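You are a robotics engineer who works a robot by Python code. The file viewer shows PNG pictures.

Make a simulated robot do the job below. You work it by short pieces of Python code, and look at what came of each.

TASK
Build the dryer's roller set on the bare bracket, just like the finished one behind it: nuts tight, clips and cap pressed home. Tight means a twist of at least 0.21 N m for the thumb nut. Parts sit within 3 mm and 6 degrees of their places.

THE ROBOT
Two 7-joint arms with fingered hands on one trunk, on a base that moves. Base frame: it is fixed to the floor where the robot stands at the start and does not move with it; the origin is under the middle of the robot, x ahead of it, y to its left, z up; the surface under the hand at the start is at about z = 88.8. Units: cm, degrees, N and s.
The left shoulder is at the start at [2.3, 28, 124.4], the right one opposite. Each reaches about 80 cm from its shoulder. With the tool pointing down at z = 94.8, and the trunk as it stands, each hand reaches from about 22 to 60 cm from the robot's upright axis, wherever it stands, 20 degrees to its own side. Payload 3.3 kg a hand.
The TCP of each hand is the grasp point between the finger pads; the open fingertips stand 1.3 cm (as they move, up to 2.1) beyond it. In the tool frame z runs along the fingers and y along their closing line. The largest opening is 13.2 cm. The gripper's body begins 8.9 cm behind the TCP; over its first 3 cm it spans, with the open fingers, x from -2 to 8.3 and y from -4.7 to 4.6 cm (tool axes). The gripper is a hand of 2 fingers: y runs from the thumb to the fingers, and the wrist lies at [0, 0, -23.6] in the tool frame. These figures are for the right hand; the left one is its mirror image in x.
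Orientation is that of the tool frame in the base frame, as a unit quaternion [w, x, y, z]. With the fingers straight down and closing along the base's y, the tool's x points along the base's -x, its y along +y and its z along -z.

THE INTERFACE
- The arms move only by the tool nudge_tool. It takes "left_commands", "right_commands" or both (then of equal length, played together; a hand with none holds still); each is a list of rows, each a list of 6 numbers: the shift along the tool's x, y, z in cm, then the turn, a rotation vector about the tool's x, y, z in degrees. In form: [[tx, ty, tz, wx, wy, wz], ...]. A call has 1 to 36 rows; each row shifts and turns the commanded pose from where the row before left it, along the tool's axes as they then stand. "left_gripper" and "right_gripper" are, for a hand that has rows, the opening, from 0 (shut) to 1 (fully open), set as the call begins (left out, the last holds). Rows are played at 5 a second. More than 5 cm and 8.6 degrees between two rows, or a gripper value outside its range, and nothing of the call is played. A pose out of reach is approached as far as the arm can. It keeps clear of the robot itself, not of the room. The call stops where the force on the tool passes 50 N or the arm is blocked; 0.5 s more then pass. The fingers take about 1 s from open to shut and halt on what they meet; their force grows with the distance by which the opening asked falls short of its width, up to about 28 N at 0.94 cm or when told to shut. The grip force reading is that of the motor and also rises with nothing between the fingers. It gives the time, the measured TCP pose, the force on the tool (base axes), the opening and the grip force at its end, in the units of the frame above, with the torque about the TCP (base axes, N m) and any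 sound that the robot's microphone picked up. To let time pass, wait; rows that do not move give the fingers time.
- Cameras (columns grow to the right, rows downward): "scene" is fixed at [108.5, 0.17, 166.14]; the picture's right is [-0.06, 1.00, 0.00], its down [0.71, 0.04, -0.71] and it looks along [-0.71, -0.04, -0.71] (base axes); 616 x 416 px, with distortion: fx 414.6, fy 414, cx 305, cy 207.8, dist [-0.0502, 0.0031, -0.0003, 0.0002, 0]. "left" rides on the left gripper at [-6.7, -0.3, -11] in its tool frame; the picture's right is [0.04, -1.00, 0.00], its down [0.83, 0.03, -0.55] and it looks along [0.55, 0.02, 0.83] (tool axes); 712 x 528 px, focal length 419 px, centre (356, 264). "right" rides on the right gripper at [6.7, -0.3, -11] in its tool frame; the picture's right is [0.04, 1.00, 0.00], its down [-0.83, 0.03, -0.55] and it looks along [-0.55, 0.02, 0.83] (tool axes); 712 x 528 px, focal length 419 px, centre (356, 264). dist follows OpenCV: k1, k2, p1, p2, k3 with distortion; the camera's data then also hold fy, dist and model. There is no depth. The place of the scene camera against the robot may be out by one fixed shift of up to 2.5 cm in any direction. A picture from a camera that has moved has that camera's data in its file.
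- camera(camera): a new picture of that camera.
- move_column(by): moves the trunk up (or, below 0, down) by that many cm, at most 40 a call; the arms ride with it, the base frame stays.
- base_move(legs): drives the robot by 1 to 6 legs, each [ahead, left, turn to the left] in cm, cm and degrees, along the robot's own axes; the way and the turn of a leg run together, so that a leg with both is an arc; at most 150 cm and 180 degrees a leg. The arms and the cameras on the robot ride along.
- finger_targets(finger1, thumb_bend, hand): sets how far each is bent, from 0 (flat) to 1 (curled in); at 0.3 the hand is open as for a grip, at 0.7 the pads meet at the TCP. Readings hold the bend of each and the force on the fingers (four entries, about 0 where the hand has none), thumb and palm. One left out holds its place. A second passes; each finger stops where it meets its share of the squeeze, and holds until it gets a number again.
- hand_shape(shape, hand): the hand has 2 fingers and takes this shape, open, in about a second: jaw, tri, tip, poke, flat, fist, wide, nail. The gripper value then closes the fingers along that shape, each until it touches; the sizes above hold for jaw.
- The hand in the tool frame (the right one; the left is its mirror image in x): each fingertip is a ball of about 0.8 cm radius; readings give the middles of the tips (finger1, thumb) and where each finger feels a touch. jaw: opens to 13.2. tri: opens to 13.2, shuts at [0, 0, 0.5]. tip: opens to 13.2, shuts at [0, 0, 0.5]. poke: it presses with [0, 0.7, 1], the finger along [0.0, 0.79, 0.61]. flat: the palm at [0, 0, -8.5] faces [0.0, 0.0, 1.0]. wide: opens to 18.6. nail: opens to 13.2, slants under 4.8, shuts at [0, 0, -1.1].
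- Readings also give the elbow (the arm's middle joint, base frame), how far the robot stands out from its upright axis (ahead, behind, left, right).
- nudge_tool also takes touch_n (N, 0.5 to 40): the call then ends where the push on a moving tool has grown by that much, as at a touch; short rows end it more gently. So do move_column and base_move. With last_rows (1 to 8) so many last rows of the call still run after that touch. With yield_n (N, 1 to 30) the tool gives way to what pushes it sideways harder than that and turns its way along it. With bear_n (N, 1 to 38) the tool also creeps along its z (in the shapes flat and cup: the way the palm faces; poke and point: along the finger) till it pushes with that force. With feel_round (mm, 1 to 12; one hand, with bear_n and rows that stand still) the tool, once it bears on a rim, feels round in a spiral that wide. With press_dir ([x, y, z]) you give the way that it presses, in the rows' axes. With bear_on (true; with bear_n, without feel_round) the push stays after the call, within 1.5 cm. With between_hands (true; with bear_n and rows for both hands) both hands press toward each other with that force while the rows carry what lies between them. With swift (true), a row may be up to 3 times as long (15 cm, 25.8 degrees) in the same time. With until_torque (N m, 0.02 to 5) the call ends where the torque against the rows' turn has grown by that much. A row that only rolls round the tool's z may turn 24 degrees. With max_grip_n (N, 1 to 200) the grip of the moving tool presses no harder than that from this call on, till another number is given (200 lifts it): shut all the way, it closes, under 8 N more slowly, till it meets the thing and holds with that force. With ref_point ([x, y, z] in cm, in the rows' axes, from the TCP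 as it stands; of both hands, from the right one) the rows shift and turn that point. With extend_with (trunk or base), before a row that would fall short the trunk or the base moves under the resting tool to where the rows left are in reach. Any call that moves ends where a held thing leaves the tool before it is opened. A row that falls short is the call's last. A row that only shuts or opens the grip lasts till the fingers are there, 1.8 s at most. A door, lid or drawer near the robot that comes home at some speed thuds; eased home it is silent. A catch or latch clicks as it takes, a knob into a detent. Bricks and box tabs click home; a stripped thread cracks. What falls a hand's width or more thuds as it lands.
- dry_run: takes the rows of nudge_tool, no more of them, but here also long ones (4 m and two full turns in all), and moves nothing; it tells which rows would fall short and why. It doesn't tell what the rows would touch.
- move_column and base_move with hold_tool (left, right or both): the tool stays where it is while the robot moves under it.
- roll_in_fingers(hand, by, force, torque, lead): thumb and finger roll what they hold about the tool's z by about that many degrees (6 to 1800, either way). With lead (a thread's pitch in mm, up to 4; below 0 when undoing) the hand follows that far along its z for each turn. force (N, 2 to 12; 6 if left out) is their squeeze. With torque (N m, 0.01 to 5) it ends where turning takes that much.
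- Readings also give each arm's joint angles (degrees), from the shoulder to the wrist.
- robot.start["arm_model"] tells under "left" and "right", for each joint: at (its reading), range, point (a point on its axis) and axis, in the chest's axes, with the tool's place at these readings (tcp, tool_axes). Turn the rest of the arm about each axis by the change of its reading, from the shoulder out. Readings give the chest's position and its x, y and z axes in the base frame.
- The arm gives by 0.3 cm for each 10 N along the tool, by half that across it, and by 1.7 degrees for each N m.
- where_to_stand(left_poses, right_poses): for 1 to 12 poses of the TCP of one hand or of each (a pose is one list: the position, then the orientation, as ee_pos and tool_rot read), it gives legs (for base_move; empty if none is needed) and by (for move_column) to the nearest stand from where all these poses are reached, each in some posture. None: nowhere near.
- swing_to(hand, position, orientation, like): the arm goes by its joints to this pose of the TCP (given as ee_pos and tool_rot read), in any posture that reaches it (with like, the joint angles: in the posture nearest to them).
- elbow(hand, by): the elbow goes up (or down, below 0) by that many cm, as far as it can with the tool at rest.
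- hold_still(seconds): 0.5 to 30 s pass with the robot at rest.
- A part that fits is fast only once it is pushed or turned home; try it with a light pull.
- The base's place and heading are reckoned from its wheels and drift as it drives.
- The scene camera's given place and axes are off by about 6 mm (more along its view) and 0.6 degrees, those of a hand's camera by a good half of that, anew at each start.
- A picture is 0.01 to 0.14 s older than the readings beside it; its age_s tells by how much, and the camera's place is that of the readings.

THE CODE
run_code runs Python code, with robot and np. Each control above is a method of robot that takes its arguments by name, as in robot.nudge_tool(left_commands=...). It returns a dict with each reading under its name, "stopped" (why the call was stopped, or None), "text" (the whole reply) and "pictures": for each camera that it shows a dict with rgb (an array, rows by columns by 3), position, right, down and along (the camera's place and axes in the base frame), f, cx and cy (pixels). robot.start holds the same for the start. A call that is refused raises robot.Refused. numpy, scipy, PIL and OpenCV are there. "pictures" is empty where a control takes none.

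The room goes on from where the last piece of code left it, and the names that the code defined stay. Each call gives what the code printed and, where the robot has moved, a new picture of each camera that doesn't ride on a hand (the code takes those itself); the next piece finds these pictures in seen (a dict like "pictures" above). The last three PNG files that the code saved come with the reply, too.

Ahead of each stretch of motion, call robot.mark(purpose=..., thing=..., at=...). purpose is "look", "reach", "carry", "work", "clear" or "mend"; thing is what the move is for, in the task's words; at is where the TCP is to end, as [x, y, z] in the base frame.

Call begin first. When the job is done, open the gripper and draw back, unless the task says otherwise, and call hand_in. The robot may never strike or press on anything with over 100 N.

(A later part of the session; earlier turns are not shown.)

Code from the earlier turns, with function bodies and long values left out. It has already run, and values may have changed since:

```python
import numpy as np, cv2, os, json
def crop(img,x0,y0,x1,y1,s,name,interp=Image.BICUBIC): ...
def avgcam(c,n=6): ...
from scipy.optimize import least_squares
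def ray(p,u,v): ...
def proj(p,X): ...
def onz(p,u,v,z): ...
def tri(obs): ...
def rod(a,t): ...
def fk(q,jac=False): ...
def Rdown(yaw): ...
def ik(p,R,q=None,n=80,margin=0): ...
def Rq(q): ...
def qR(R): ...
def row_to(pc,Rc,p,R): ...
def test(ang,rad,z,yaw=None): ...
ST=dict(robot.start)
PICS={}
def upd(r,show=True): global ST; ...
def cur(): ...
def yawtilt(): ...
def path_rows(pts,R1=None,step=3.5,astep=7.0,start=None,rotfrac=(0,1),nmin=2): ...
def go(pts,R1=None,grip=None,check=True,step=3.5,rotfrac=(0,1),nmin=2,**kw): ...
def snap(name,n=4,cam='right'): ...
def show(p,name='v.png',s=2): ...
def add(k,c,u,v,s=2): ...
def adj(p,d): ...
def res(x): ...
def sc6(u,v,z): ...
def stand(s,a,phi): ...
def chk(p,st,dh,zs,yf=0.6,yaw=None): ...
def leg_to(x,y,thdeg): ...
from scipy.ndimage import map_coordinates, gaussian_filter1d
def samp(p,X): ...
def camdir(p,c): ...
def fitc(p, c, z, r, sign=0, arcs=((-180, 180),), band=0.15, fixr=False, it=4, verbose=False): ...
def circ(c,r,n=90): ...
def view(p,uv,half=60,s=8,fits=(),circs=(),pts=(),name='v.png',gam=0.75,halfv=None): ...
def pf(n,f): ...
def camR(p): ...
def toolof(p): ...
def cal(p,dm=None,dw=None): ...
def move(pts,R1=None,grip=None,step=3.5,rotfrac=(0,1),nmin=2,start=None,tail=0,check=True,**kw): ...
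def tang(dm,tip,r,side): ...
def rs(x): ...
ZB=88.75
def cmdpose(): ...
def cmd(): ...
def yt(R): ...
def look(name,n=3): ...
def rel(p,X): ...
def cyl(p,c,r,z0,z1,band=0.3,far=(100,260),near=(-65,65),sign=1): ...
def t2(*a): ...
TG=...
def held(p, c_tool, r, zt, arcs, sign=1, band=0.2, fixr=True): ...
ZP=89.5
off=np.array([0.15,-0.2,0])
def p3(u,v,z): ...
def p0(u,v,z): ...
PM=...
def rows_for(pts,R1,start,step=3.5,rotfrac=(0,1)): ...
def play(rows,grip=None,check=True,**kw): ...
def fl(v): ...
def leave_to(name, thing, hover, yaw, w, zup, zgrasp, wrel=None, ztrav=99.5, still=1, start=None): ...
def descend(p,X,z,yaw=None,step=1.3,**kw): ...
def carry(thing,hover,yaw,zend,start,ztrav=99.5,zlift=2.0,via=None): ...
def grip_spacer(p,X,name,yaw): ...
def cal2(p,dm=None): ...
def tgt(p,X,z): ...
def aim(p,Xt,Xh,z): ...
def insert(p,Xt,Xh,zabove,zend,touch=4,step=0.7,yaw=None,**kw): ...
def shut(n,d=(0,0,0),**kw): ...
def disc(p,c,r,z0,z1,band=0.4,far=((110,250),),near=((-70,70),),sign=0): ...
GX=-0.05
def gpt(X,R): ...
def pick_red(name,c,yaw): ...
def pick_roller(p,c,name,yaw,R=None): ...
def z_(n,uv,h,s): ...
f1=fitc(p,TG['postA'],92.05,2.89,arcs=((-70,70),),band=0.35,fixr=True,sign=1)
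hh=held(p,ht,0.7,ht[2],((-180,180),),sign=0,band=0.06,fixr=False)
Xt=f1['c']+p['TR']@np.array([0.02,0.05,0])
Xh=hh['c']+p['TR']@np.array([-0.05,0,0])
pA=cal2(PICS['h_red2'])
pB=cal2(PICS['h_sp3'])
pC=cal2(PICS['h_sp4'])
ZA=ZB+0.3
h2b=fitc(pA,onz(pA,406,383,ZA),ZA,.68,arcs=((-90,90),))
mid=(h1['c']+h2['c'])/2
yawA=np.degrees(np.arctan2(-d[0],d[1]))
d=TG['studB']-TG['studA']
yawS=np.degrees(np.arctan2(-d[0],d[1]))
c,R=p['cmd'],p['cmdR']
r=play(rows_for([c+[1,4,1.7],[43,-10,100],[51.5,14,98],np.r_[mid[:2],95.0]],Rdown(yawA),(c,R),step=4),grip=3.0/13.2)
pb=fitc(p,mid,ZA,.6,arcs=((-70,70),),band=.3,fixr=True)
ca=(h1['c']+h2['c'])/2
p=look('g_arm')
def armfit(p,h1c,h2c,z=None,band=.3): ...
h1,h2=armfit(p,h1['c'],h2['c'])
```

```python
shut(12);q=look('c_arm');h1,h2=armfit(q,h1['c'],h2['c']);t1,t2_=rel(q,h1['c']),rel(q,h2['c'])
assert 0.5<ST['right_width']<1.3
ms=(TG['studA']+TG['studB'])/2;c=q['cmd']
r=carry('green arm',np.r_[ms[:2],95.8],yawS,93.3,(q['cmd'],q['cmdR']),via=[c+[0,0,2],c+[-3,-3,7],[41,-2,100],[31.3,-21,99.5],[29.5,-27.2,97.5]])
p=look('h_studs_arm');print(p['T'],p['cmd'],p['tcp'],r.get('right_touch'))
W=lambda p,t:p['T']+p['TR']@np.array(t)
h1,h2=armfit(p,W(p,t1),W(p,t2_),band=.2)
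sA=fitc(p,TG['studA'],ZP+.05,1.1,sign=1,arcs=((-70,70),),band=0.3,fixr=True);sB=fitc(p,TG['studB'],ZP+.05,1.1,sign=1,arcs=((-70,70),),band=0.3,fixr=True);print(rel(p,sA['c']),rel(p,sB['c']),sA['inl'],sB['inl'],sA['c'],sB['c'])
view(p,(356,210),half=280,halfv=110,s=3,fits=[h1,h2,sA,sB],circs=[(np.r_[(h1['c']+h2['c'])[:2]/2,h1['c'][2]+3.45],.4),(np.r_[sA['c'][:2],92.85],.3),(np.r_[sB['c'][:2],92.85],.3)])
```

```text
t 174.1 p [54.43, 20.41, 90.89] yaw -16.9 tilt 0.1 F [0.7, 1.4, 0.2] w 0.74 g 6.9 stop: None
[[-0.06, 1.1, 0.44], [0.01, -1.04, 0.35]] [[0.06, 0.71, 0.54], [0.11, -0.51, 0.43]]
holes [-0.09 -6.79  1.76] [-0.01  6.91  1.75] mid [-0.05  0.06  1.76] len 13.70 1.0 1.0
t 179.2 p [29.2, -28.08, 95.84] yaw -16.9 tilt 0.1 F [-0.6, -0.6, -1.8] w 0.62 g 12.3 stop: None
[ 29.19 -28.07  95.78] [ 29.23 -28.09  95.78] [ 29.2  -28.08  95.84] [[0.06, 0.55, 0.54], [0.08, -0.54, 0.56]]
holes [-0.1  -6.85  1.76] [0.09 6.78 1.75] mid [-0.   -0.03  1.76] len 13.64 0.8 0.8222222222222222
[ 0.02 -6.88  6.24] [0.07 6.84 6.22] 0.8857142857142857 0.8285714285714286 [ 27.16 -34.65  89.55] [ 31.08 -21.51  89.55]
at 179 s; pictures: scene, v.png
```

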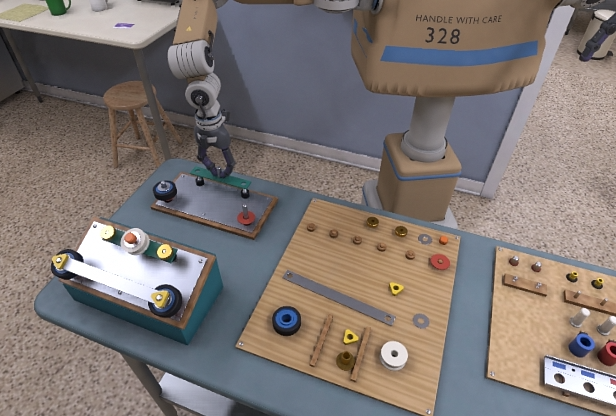

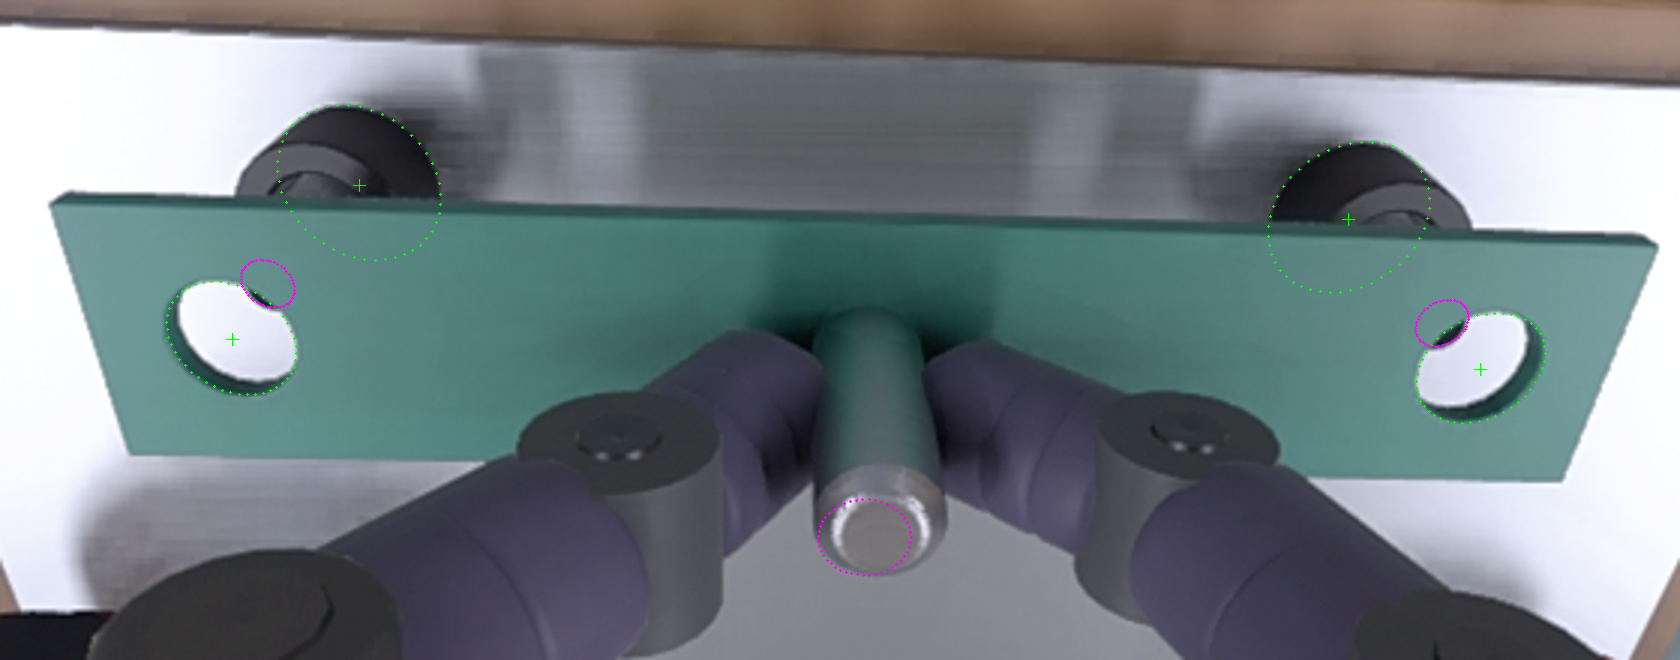

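```python
Xt=W(p,[0.045,-0.02,6]);Xh=W(p,[0.0,0.06,1.8])
r=insert(p,Xt,Xh,95.4,92.95,step=0.3,touch=6,yaw=yawS+0.1)
p=look('s_arm');print(p['T'],p['cmd'],p['tcp'],r['right_fingertips'])
h1,h2=armfit(p,W(p,t1),W(p,t2_),band=.2);print(h1['c'],h2['c'])
view(p,(356,230),half=290,halfv=110,s=3,fits=[h1,h2])
```

```text
t 182.1 p [29.24, -28.15, 93.28] yaw -16.9 tilt 0.1 F [0.1, -0.3, 0.1] w 0.65 g 12.4 stop: stopped in row 10 (right hand): the force on the tool changed by as much as was asked; the commanded pose now lies on the row's line, as far along as the tool got
[ 29.06 -28.16  93.19] [ 29.15 -28.2   93.17] [ 29.24 -28.15  93.28] [[0.02, 1.08, 0.44], [-0.05, -1.08, 0.41]]
holes [-0.41 -6.88  1.76] [0.02 6.9  1.75] mid [-0.19  0.01  1.76] len 13.78 0.4222222222222222 0.6888888888888889
[ 27.44 -34.85  91.43] [ 31.04 -21.55  91.43]
at 182 s; pictures: scene, v.png
```

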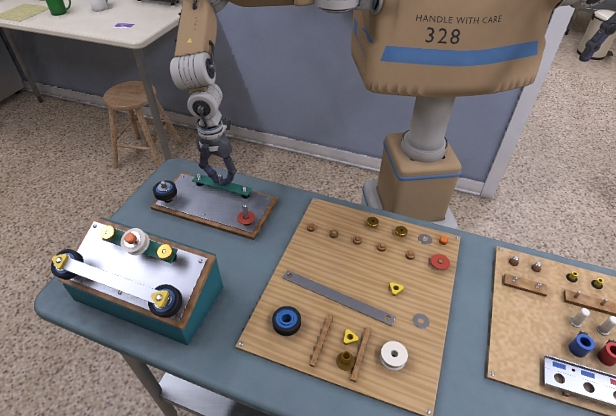

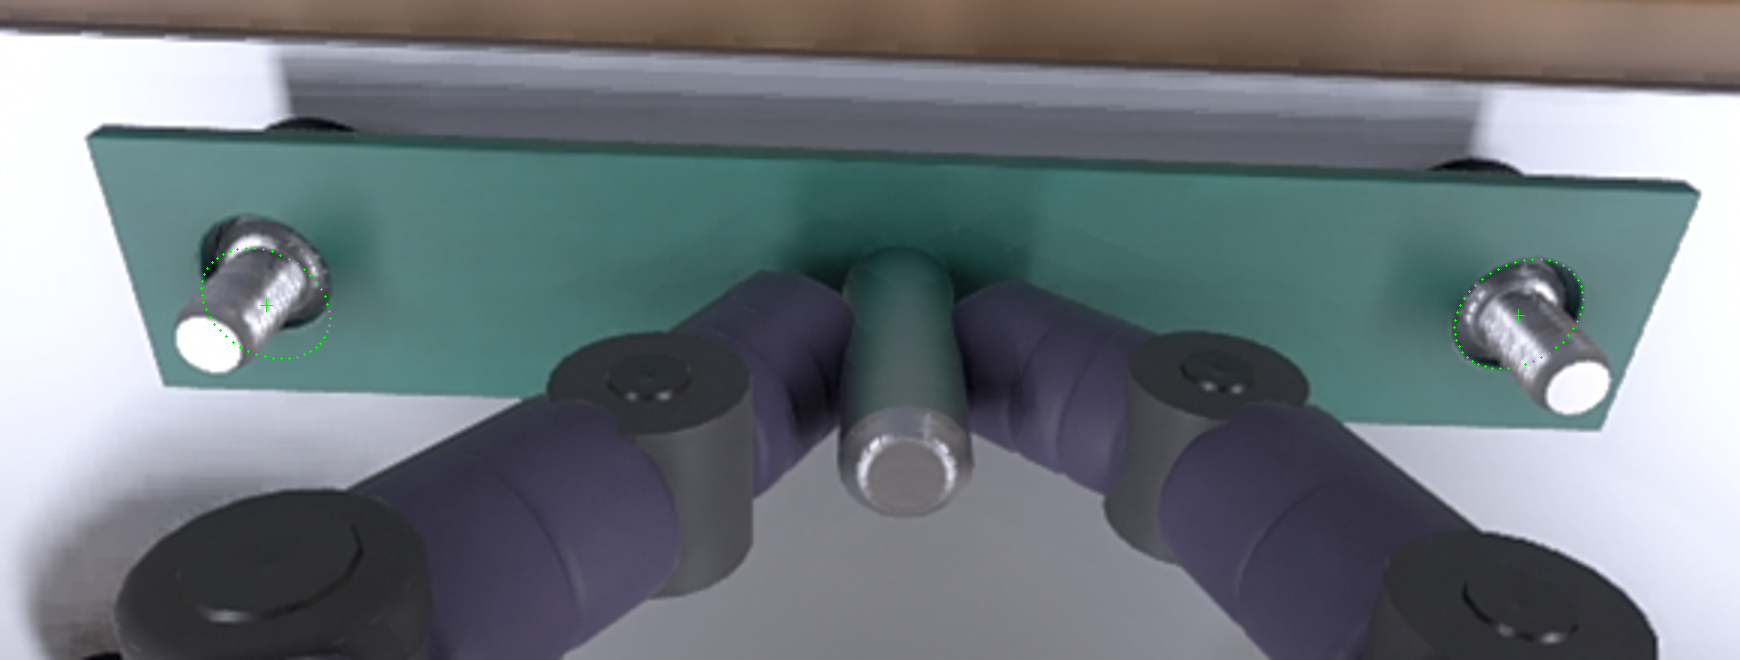

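```python
c,R=p['cmd'],p['cmdR']
robot.mark(purpose='clear',thing='green arm',at=fl([c[0],c[1],97.5]))
play([[0]*6]+rows_for([[c[0],c[1],97.5]],R,(c,R),step=2.5),grip=3.0/13.2)
p=look('o_arm');view(p,(356,200),half=290,halfv=110,s=3,name='a.png')
robot.mark(purpose='reach',thing='thumb nut',at=fl([PM['nut1'][0],PM['nut1'][1],90.25]))
r=upd(robot.hand_shape(shape='tip',hand='right'));print(r['right_fingertips'])
c,R=cmd();n1=PM['nut1']+[0.05,0.1,0]
r=play(rows_for([c+[1.0,4,1.5],[33.5,-12,99.5],[37.8,6,97],np.r_[n1[:2],93.3]],Rdown(15),(c,R),step=4),grip=4.4/13.2)
p=look('h_nut1');print(p['T'],p['cmd'],r['right_fingertips'])
f=fitc(p,n1,ZB+1.45,1.5,band=.4,arcs=((110,250),));pf('top',f)
view(p,(358,205),half=140,halfv=90,s=5,fits=[f])
```

```text
t 184.1 p [29.22, -28.11, 97.57] yaw -16.9 tilt 0.1 F [-0.3, -0.2, -0.4] w 2.86 g 0.1 stop: None
t 185.0 p [29.24, -28.13, 97.52] yaw -16.9 tilt 0.1 F [-0.1, -0.2, -0.6] w 12.54 g 0.1 stop: None
[[-0.02, 7.33, 0.63], [-0.01, -7.35, 0.54]]
t 189.1 p [38.78, 11.65, 93.26] yaw 15.1 tilt 0.2 F [0.1, -0.3, 0.3] w 4.37 g 0.0 stop: None
[38.79 11.63 93.3 ] [38.79 11.61 93.26] [[-0.02, 2.92, 0.53], [-0.02, -3.11, 0.51]]
top [38.64 11.54 90.2 ] r 1.445 inl 0.83
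at 189 s; pictures: scene, a.png, v.png
```

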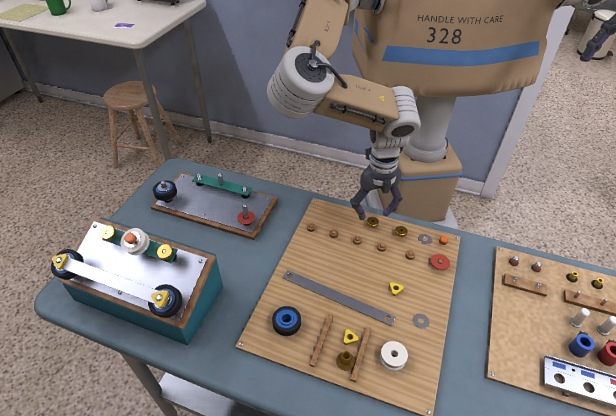

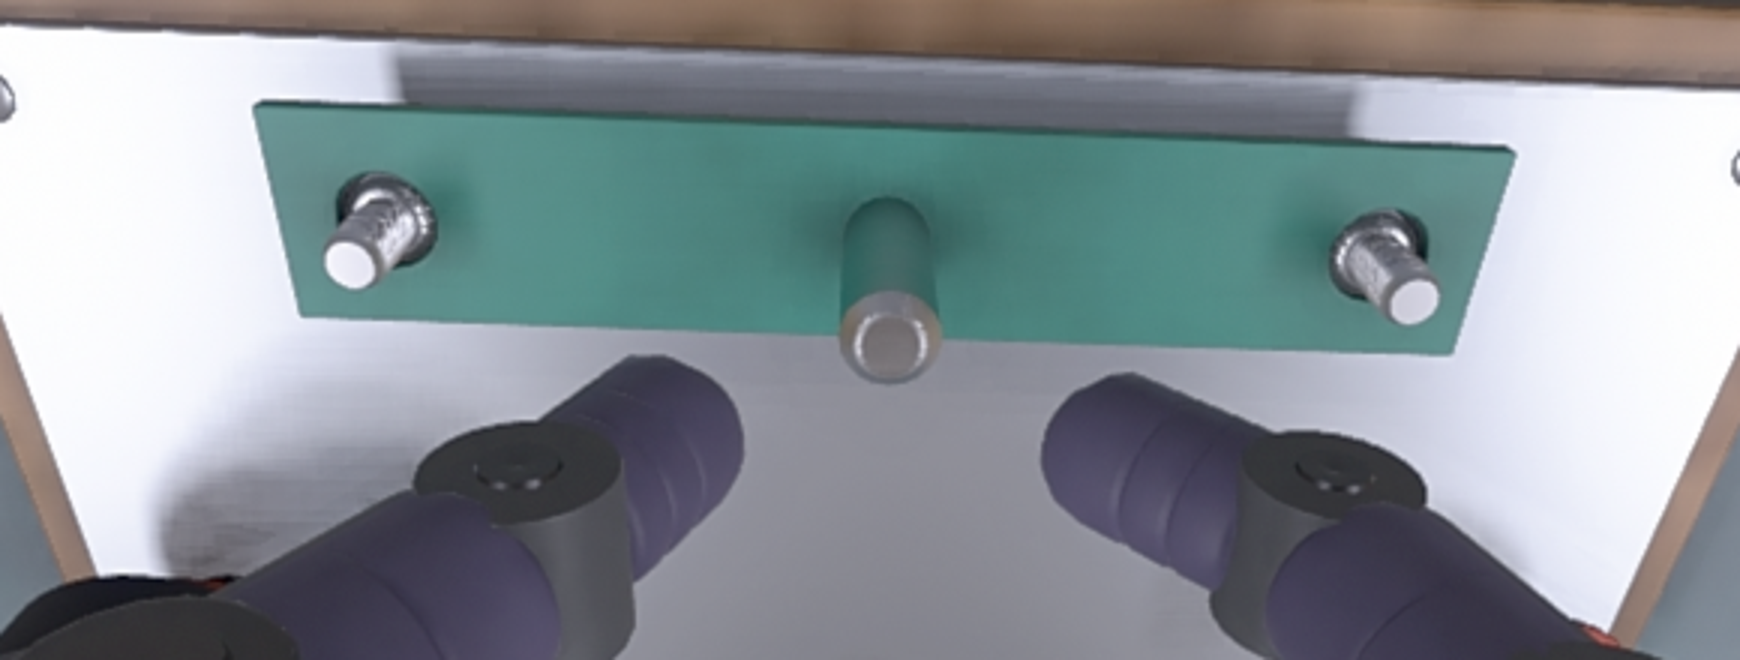

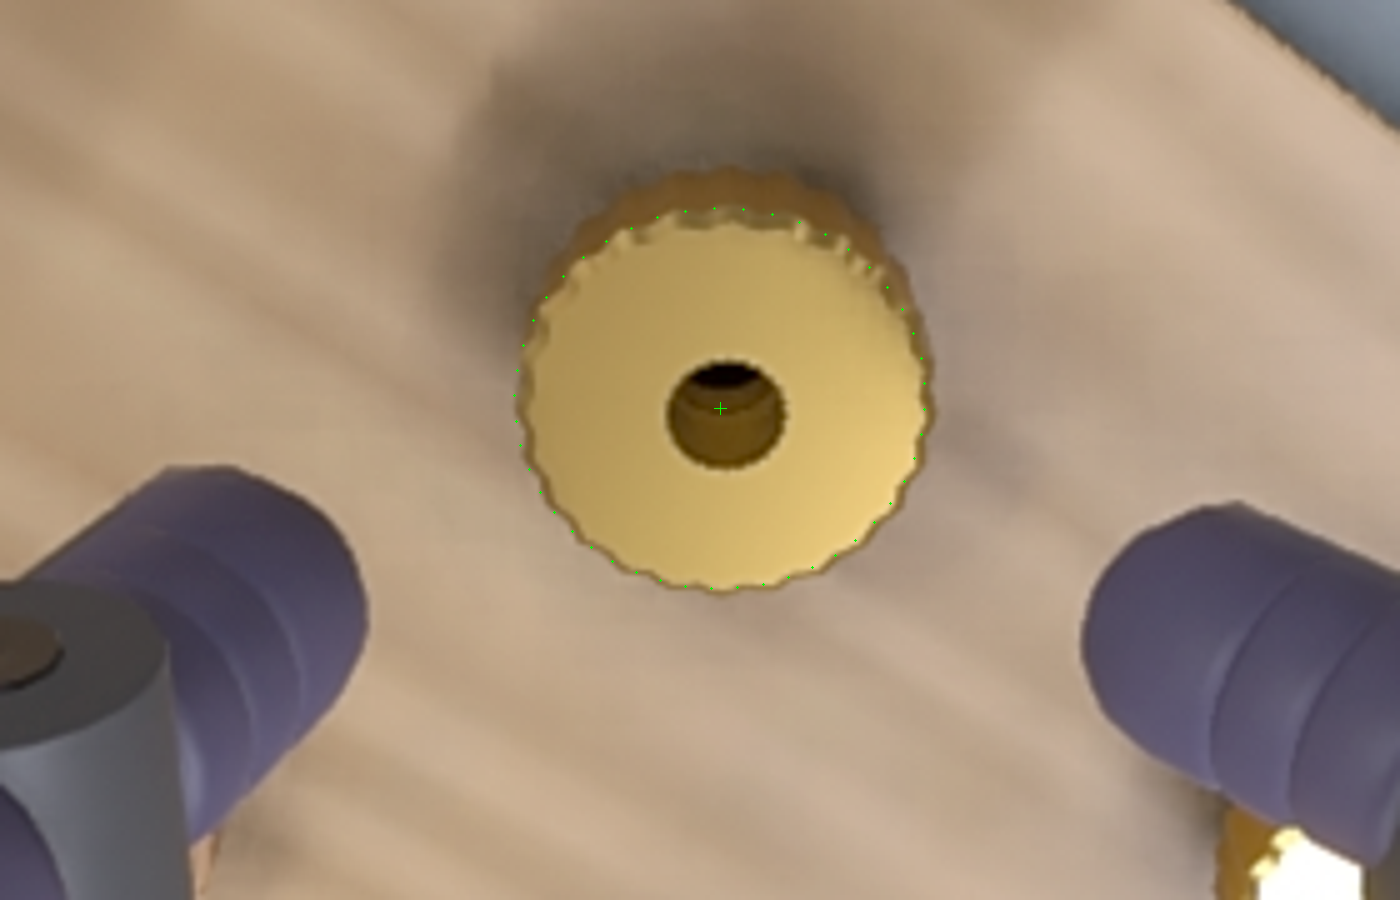

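```python
fh=fitc(p,onz(p,363,197.5,90.25),90.25,.43,band=.08,sign=1);pf('hole',fh)
r0c=cal(PICS['r0']);r0s=dict(r0c);r0s['position']=r0c['position']+off+[0.05,0.12,0]
g=fitc(r0s,onz(r0s,666.7,96.1,90.25),90.25,.43,band=.1,sign=1);print(tri([(p,*fh['uv']),(r0s,*g['uv'])]))
for zb in (89.1,89.25,89.4):
    f=fitc(p,fh['c'],zb,1.49,band=.12,arcs=((-60,60),),fixr=True);pf('head bottom',f)
for zt in (90.1,90.25,90.4):
    f=fitc(p,onz(p,*fh['uv'],zt),zt-0.08,1.49,band=.12,arcs=((100,260),),sign=1);pf('head top',f)
```

```text
hole [38.66 11.59 90.25] r 0.418 inl 1.00
(array([38.76, 11.63, 90.13]), [0.04, 0.04])
head bottom [38.75 11.62 89.1 ] r 1.490 inl 0.90
head bottom [38.7  11.61 89.25] r 1.490 inl 0.87
head bottom [38.66 11.59 89.4 ] r 1.490 inl 0.87
head top [38.73 11.62 90.02] r 1.489 inl 0.95
head top [38.67 11.6  90.17] r 1.473 inl 0.95
head top [38.61 11.58 90.32] r 1.458 inl 0.97
at 189 s; pictures: none, as the robot has not moved
```

```python
def pick_nut(p,c,name,yaw):
    descend(p,gpt(c,Rdown(yaw)),90.2,yaw)
    p=look('g_'+name);f=fitc(p,c,90.13,.425,band=0.25,fixr=True,sign=1);print(rel(p,f['c']),p['T'],f['inl'])
    assert abs(rel(p,f['c'])[0]-GX)<0.22 and f['inl']>.7
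    shut(10);q=look('c_'+name);f=fitc(q,f['c'],90.13,.425,band=0.25,fixr=True,sign=1);f2=fitc(q,f['c'],89.15,1.49,band=.12,arcs=((-55,55),),fixr=True);print(rel(q,f['c']),rel(q,f2['c']))
    view(q,(360,235),half=130,halfv=90,s=4,fits=[f,f2],name='a.png')
    assert 2.3<ST['right_width']<3.1
    return q,rel(q,f['c'])
q,ht=pick_nut(p,np.array([38.74,11.62,90.13]),'nut1',15)
c=q['cmd'];YN=-30
r=carry('thumb nut',np.r_[TG['studA'][:2],95.1],YN,93.0,(q['cmd'],q['cmdR']),via=[c+[0,0,2],c+[-1,-4,7],[33,-12,99.3],[29,-28,99],[27.5,-33.8,96.8]])
print(r['text'][r['text'].find('right_joint'):][:260])
p=look('h_studA_nut');print(p['T'],p['cmd'],p['tcp'],r.get('right_touch'))
hh=held(p,ht,0.425,ht[2],((-180,180),),sign=0,band=0.1);hb=held(p,ht,1.49,ht[2]+.98,((-55,55),),sign=0,band=0.1);print(hh['t'],hb['t'],hh['inl'],hb['inl'])
f1=fitc(p,TG['studA'],ZP+.05,1.1,sign=1,arcs=((-35,35),),band=0.3,fixr=True);pf('spacer',f1);print(rel(p,f1['c']))
view(p,(360,205),half=130,halfv=110,s=5,fits=[f1,hh,hb],circs=[(np.r_[TG['studA'][:2],91.45],0.68)])
```

```text
t 190.1 p [38.69, 11.58, 90.28] yaw 14.9 tilt 0.2 F [-0.9, 0.1, 0.1] w 4.36 g 0.0 stop: None
[-0.02  0.03  0.01] [38.68 11.62 90.14] 1.0
t 190.8 p [38.72, 11.53, 90.29] yaw 15.1 tilt 0.2 F [0.3, 0.2, 1.3] w 2.98 g 0.0 stop: None
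[[0.01, 2.34, 0.47], [0.03, -2.38, 0.49]] [None, [-0.1, -2.51, 1.35]]
[ 0.01  0.07 -0.  ] [-0.04  0.08  0.98]
t 195.8 p [27.1, -34.5, 94.92] yaw -30.1 tilt 0.2 F [-0.8, 0.1, -1.7] w 2.49 g 9.5 stop: None
right_joint angles: [88.3, 118.0, -122.7, 95.6, -55.7, -2.6, 16.8]
right_elbow: [11.6, -28.49, 137.19]
right joints allow a turn about the tool's z of: [170.0, -200.0]
trunk travel left (down, up): [-66.7, 9.4]
robot x, y, heading: [11.24, 27.19, 10.1]
stands 
[ 27.1  -34.55  95.01] [ 27.18 -34.66  95.03] [ 27.1  -34.5   94.92] [[0.02, 1.5, 0.52], [0.12, -1.37, 0.41]]
[-0.01  0.08 -0.  ] [-0.07  0.07  0.98] 0.8333333333333334 0.7142857142857143
spacer [ 27.14 -34.67  89.55] r 1.100 inl 0.72
[-0.1  -0.08  5.46]
at 196 s; pictures: scene, a.png, v.png
```

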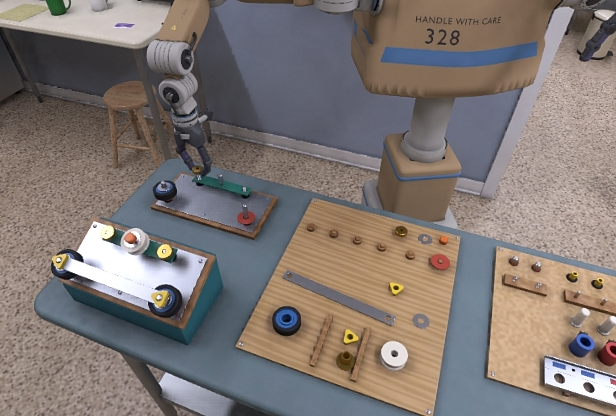

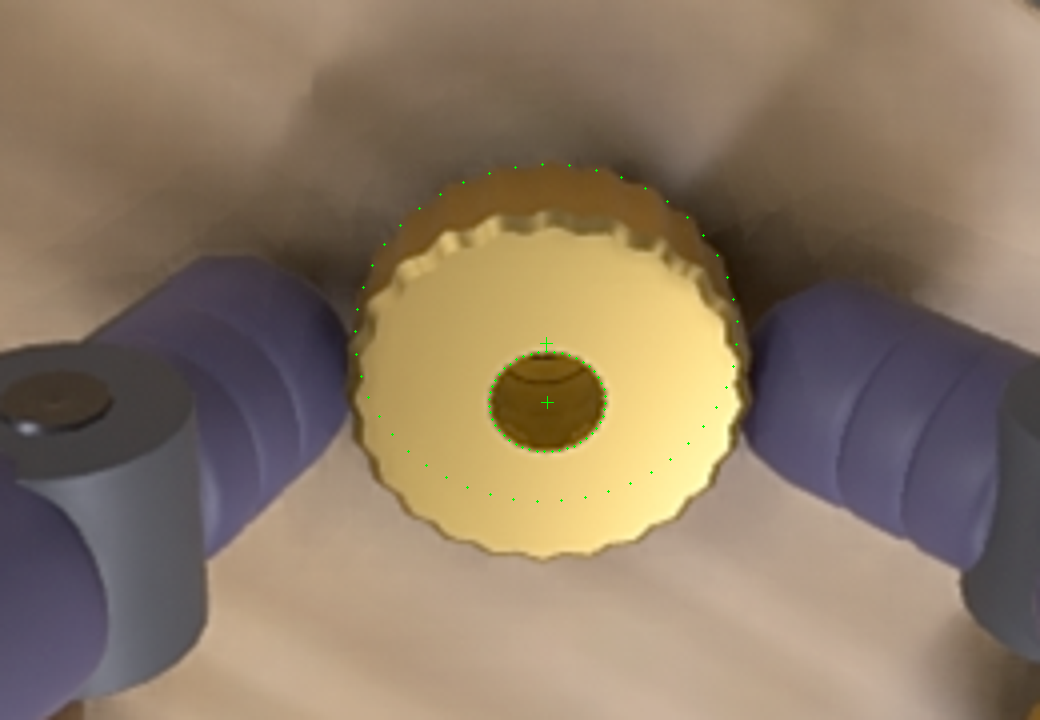

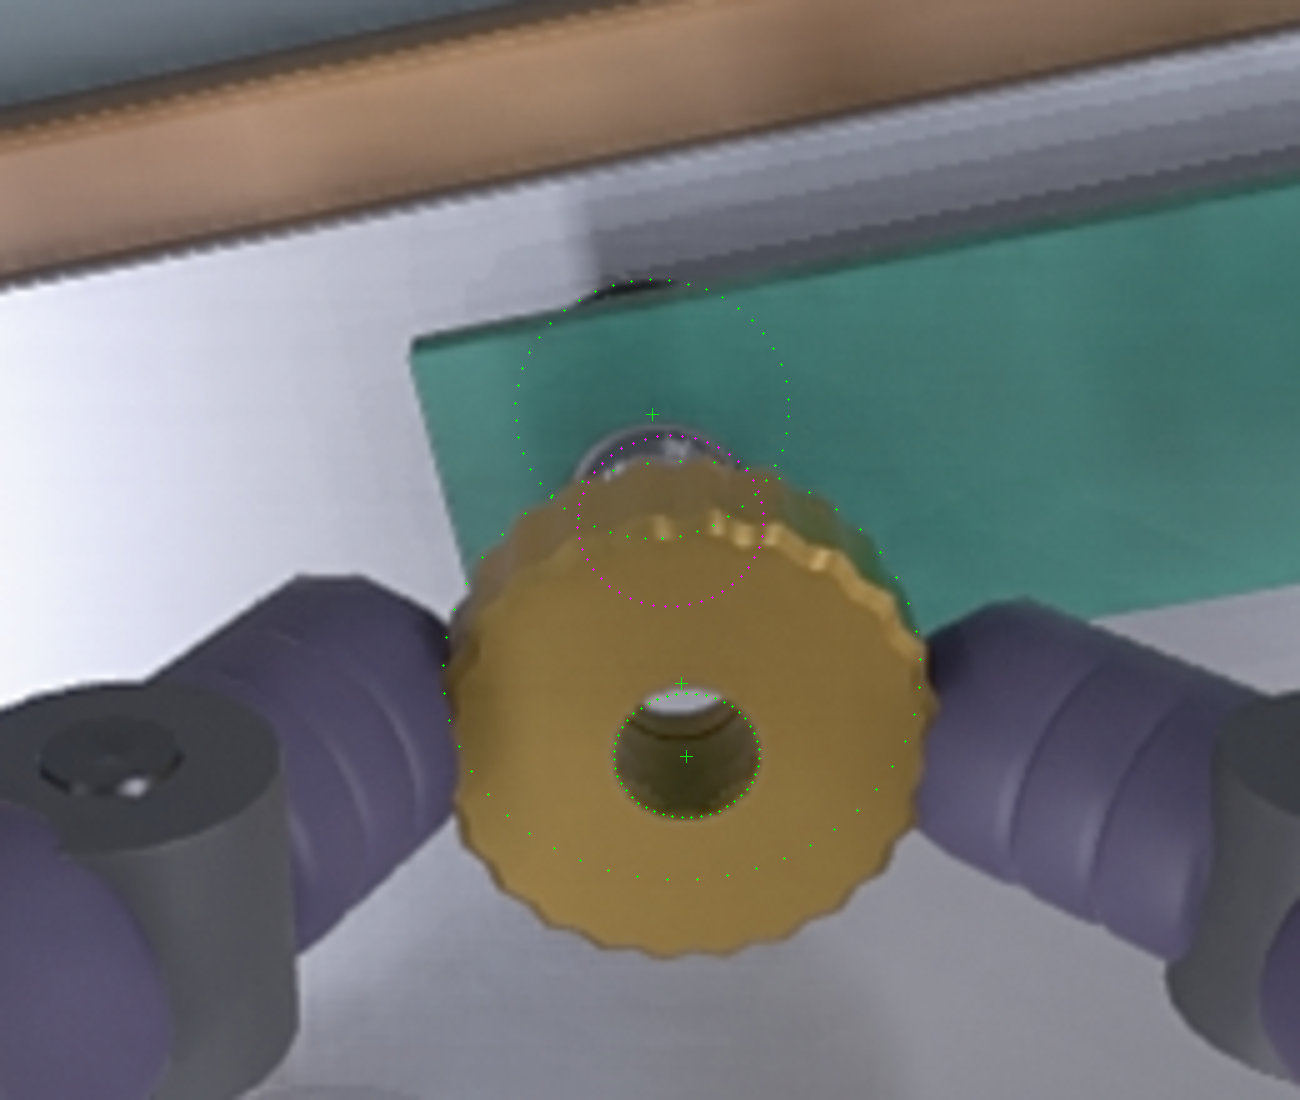

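```python
po=cal2(PICS['o_arm'])
def corner(p,uv,win=4):
    g=cv2.cvtColor(p['rgb'],cv2.COLOR_RGB2GRAY).astype(np.float32)
    return cv2.cornerSubPix(g,np.array([[uv]],np.float32),(win,win),(-1,-1),(3,30,0.01))[0,0]
def linefit(p,A,B,z,band=.15,sign=0):
    A=np.array(A[:2],float);B=np.array(B[:2],float);d=(B-A)/np.linalg.norm(B-A);n=np.array([-d[1],d[0]])
    S=A+np.linspace(0,1,40)[:,None]*(B-A);t=np.arange(-band-.05,band+.05,0.008)
    X=np.concatenate([S[:,None,:]+n*t[None,:,None],np.full((40,len(t),1),z)],2);G=gaussian_filter1d(samp(p,X),2.5,axis=1,order=1)
    g=np.linalg.norm(G,axis=2) if sign==0 else sign*G.sum(2);k=np.where(np.abs(t)<=band,g,-1e9).argmax(1)
    s=(S-A)@d;co=least_squares(lambda x:x[0]+x[1]*s-t[k],[np.median(t[k]),0],loss='cauchy',f_scale=0.02).x
    return A+n*co[0],(d+n*co[1])/np.hypot(1,co[1])
def xlines(l1,l2):
    s=np.linalg.solve(np.stack([l1[1],-l2[1]],1),l2[0]-l1[0]);return l1[0]+s[0]*l1[1]
ZAT=91.45
for zt in (92.85,93.0):
    a=fitc(po,onz(po,66+350/3-.5,90+264/3-.5,zt),zt,.3,band=.06,sign=-1);b=fitc(po,onz(po,66+1414/3-.5,90+300/3-.5,zt),zt,.3,band=.06,sign=-1);pf('tipA',a);pf('tipB',b);print(np.linalg.norm(a['c']-b['c']))
pin=fitc(po,[29.2,-28.1],ZAT,.6,arcs=((-80,80),),band=.15,fixr=True);pf('pin base',pin)
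hA=fitc(po,TG['studA'],ZAT,.68,arcs=((-100,30),),band=.15,fixr=True,sign=1);hB=fitc(po,TG['studB'],ZAT,.68,arcs=((-30,100),),band=.15,fixr=True,sign=1);pf('hA',hA);pf('hB',hB)
cA0=onz(po,66+255/3-.5,90+108/3-.5,ZAT);cA1=onz(p,230+411/5-.5,95+353/5-.5,ZAT);print(cA0,cA1)
view(po,(180,165),half=50,s=10,fits=[a,hA],pts=[cA0])
```

```text
tipA [ 27.23 -34.79  92.85] r 0.311 inl 1.00
tipB [ 31.19 -21.57  92.85] r 0.306 inl 1.00
13.794929950616357
tipA [ 27.19 -34.71  93.  ] r 0.307 inl 1.00
tipB [ 31.11 -21.62  93.  ] r 0.303 inl 1.00
13.659670110440157
pin base [ 29.14 -28.14  91.45] r 0.600 inl 1.00
hA [ 27.17 -34.72  91.45] r 0.680 inl 0.97
hB [ 31.09 -21.58  91.45] r 0.680 inl 0.97
[ 25.33 -35.7   91.45] [ 25.28 -35.61  91.45]
at 196 s; pictures: v.png
```

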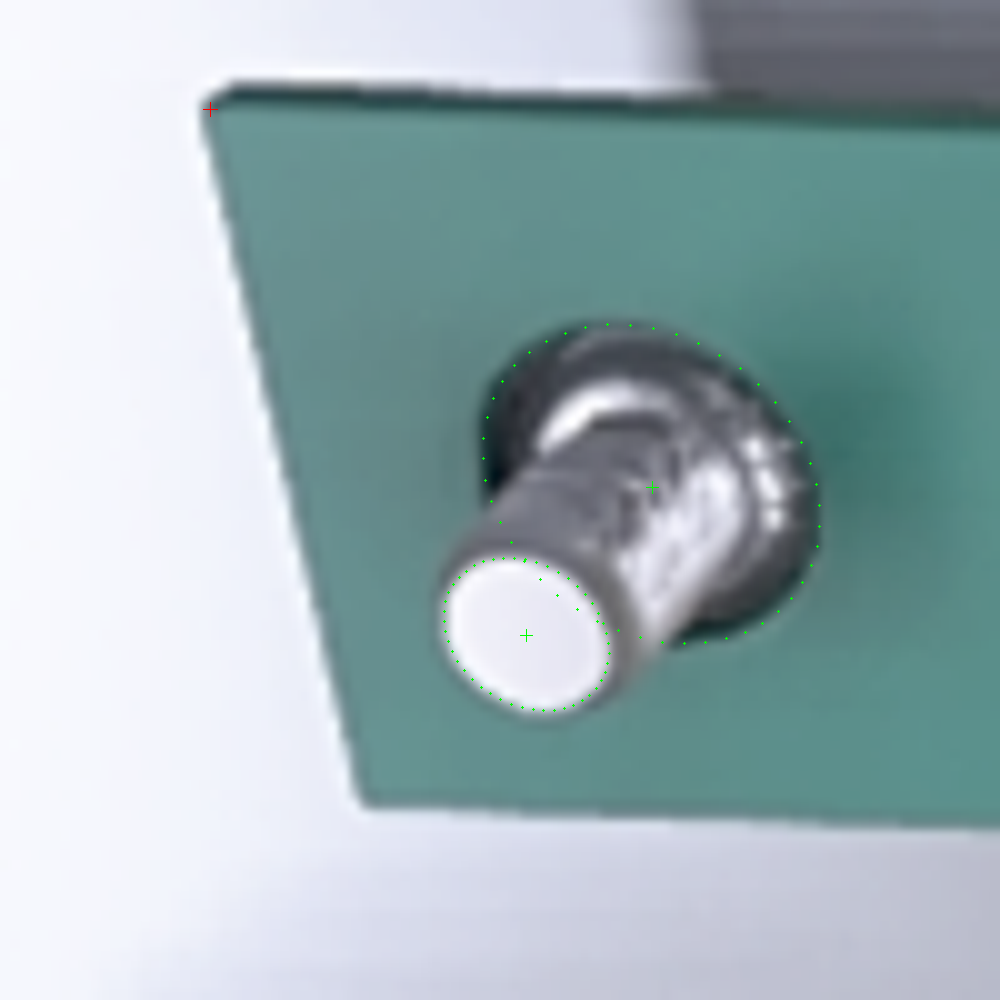

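```python
Xt=np.array([27.14,-34.63,93]);Xh=(hh['c']+hb['c'])/2
r=insert(p,Xt,Xh,94.8,93.4,step=0.2,touch=3,yaw=YN)
p=look('s_studA_nut');print(p['T'],p['cmd'],p['tcp'],r['right_fingertips'])
hh=held(p,ht,0.425,ht[2],((-180,180),),sign=0,band=0.1);hb=held(p,ht,1.49,ht[2]+.98,((-55,55),),sign=0,band=0.1);print(hh['t'],hb['t'],hh['inl'],hb['inl'],hh['c'])
view(p,(360,215),half=130,halfv=100,s=5,fits=[hh,hb],pts=[cA1])
```

```text
t 197.7 p [27.05, -34.77, 93.45] yaw -30.0 tilt 0.1 F [0.9, 0.8, -0.4] w 2.49 g 10.4 stop: None
[ 27.13 -34.68  93.4 ] [ 27.12 -34.73  93.46] [ 27.05 -34.77  93.45] [[-0.05, 2.03, 0.39], [0.02, -2.01, 0.42]]
[-0.04  0.08 -0.  ] [-0.07  0.07  0.98] 1.0 0.8214285714285714 [ 27.2  -34.64  93.4 ]
at 198 s; pictures: scene, v.png
```

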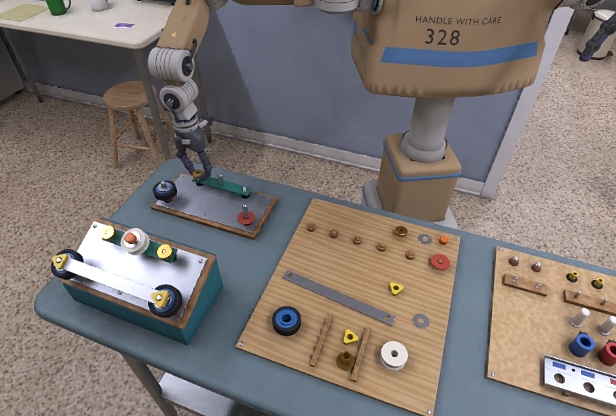

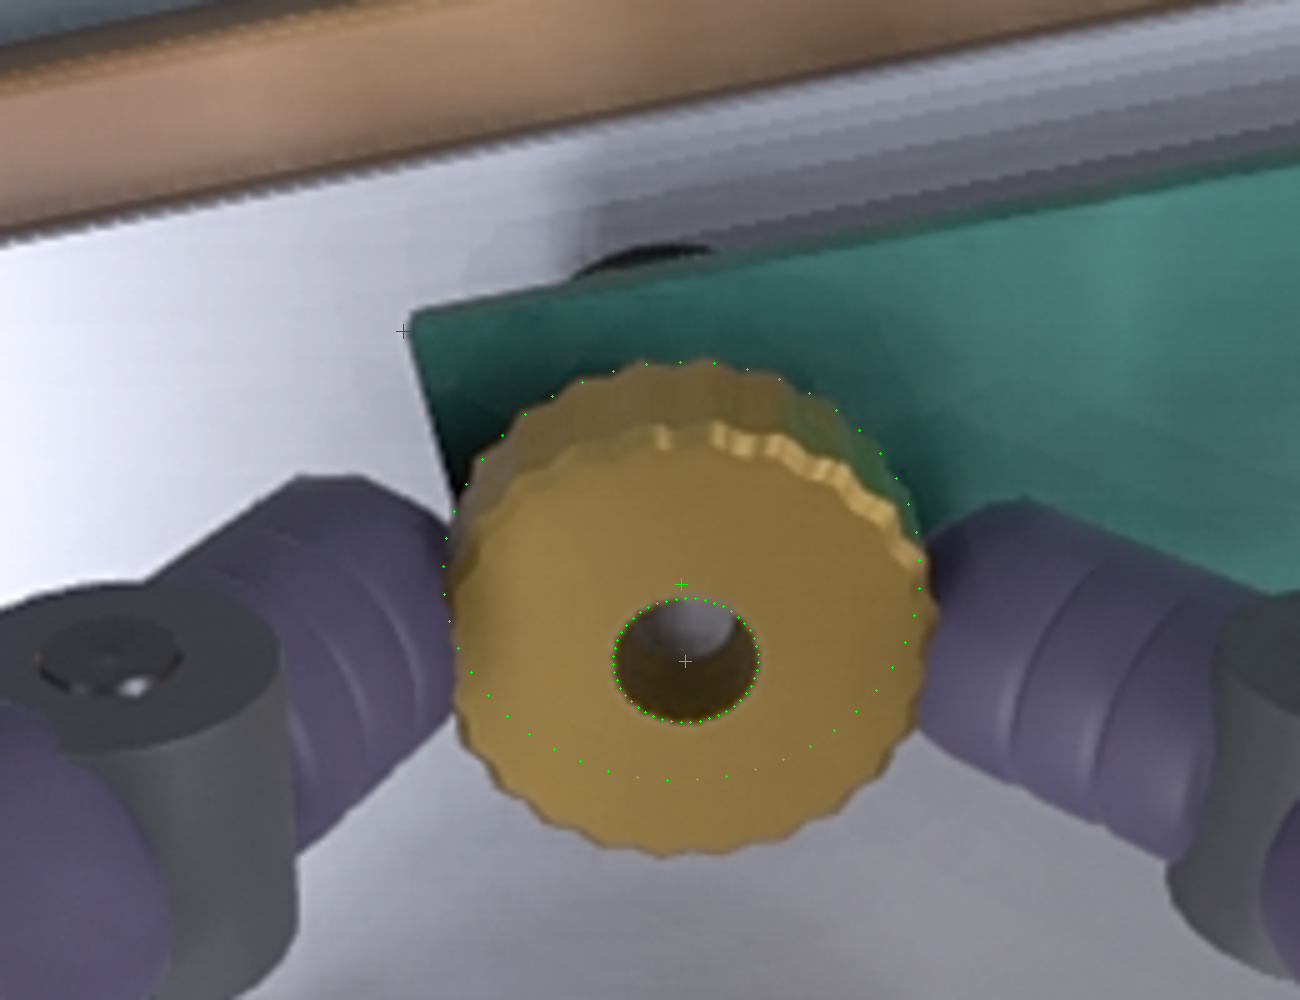

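```python
r=play([[0,0,0.1,0,0,0]]*7,touch_n=3)
p=look('s2_studA_nut');print(p['T'],p['cmd'],p['tcp'],r['right_fingertips'],r['text'][-150:])
hh=held(p,ht,0.425,ht[2],((-180,180),),sign=0,band=0.1);hb=held(p,ht,1.49,ht[2]+.98,((-55,55),),sign=0,band=0.1);print(hh['t'],hb['t'],hh['inl'],hb['inl'],hh['c'])
view(p,(360,215),half=130,halfv=100,s=5,fits=[hh,hb],pts=[cA1])
```

```text
t 198.8 p [27.04, -34.77, 93.45] yaw -30.1 tilt 0.2 F [-0.7, 0.6, 0.8] w 2.53 g 10.2 stop: stopped in row 3 (right hand): the force on the tool changed by as much as was asked; the commanded pose now lies on the row's line, as far along as the tool got
[ 27.12 -34.68  93.37] [ 27.12 -34.71  93.38] [ 27.04 -34.77  93.45] [[-0.05, 2.03, 0.39], [-0.02, -1.94, 0.39]] row 3 (right hand): the force on the tool changed by as much as was asked; the commanded pose now lies on the row's line, as far along as the tool got
[-0.04  0.08 -0.  ] [-0.07  0.07  0.98] 1.0 0.7857142857142857 [ 27.2  -34.63  93.37]
at 199 s; pictures: scene, v.png
```

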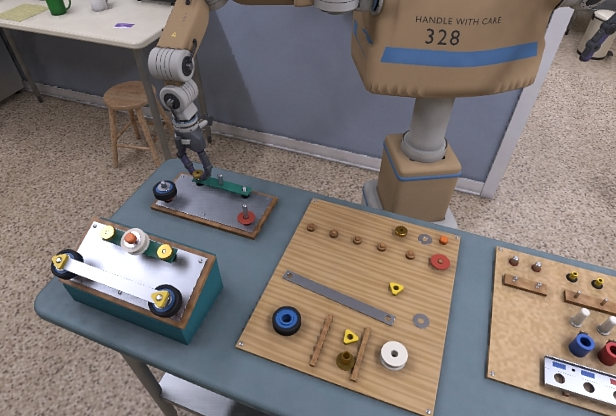

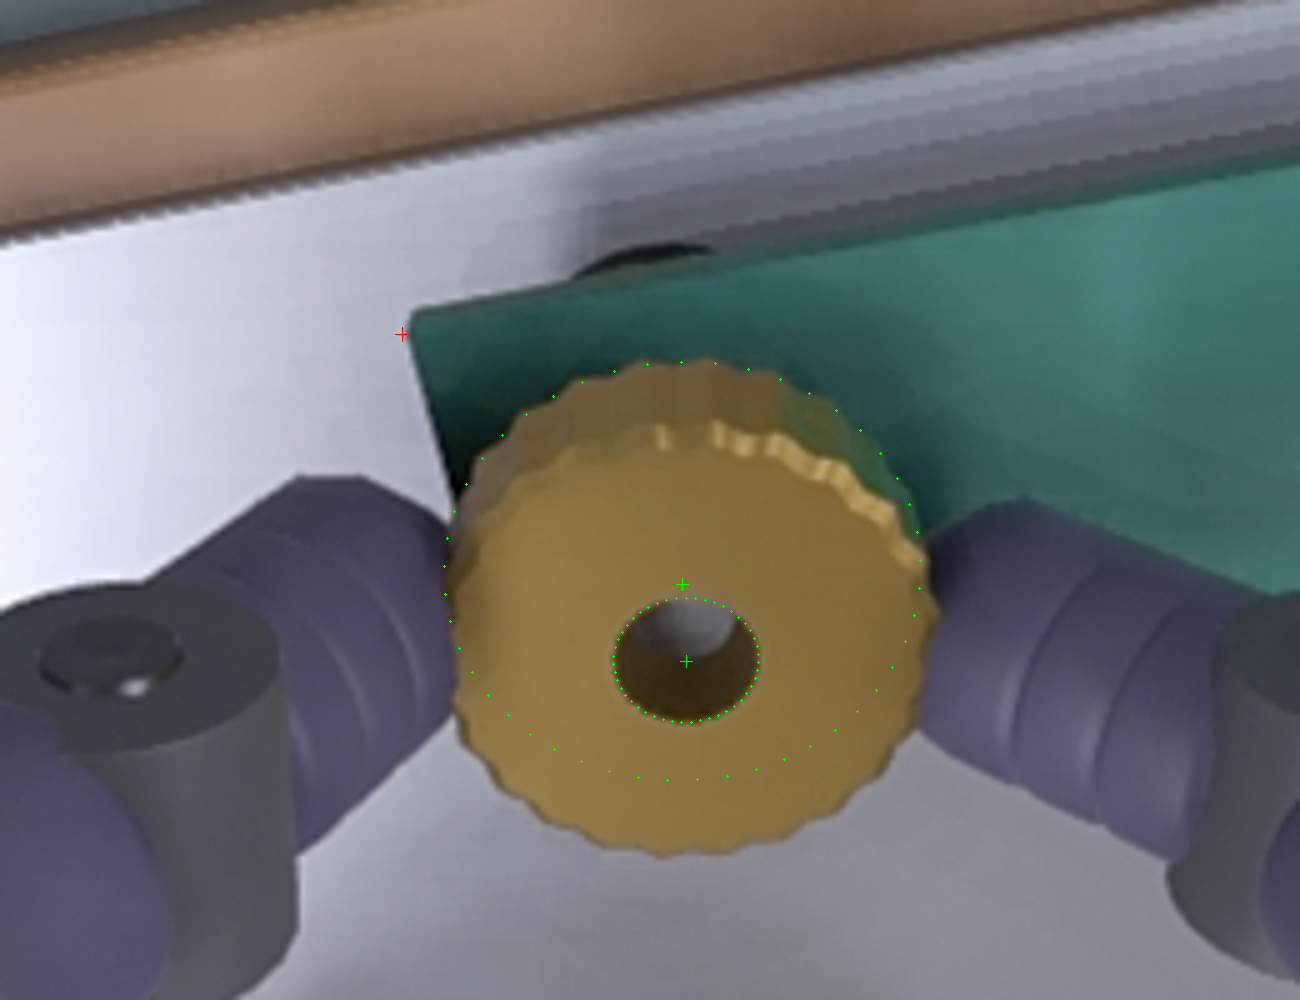

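```python
robot.mark(purpose='work',thing='thumb nut',at=[27.13,-34.7,92.9])
r=upd(robot.roll_in_fingers(hand='right',by=360,force=6,torque=0.28,lead=1.5))
print(r['text'][r['text'].find('right_ee_pos'):])
p=look('r1_studA_nut');print(p['T'],p['cmd'])
for z in (93.4,93.2,93.0,92.85):
    f=fitc(p,[27.2,-34.63],z,.425,band=.2,sign=1);pf('hole',f)
view(p,(360,215),half=130,halfv=100,s=5,pts=[cA1])
```

```text
t 226.0 p [27.06, -34.59, 93.42] yaw -30.5 tilt 0.2 F [-0.1, 0.1, 0.3] w 3.43 g 0.0 stop: None
right_ee_pos: [27.06, -34.59, 93.42]
right_tool_rot: [-0.001, 0.263, 0.965, -0.001]
right_force: [-0.1, 0.1, 0.3]
right_mean force: [0.14, 0.06, -0.17]
right_wrist_torque: [0.01, -0.02, 0.0]
right_width: 3.43
right_grasp_force: 0.0
right_shape: tip
right_bend: [0.59, 0.6]
right_finger forces: [0.0, 0.1, 0.1, 0.1, 0.0, 0.0]
right_fingertips: [[-0.02, 2.48, 0.48], [0.01, -2.67, 0.48]]
right_joint angles: [50.2, 107.8, -112.8, 96.6, -28.2, 5.4, 29.8]
right_elbow: [17.8, -28.99, 141.51]
trunk travel left (down, up): [-66.4, 9.7]
robot x, y, heading: [11.24, 27.2, 10.1]
stands out: [37.4, 30.4, 44.7, 69.3]
chest position: [11.52, 27.01, 138.03]
chest axes: [[0.9845, 0.1753, -0.003], [-0.1753, 0.9845, 0.0018], [0.0033, -0.0012, 1.0]]
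fingers rolled: 360.0
strokes: 4
[ 27.09 -34.53  93.36] [ 27.07 -34.53  93.33]
hole [ 27.21 -34.56  93.4 ] r 0.423 inl 0.94
hole [ 27.32 -34.62  93.2 ] r 0.432 inl 0.94
hole [ 27.43 -34.67  93.  ] r 0.440 inl 0.93
hole [ 27.51 -34.71  92.85] r 0.446 inl 0.94
at 226 s; pictures: scene, v.png
```

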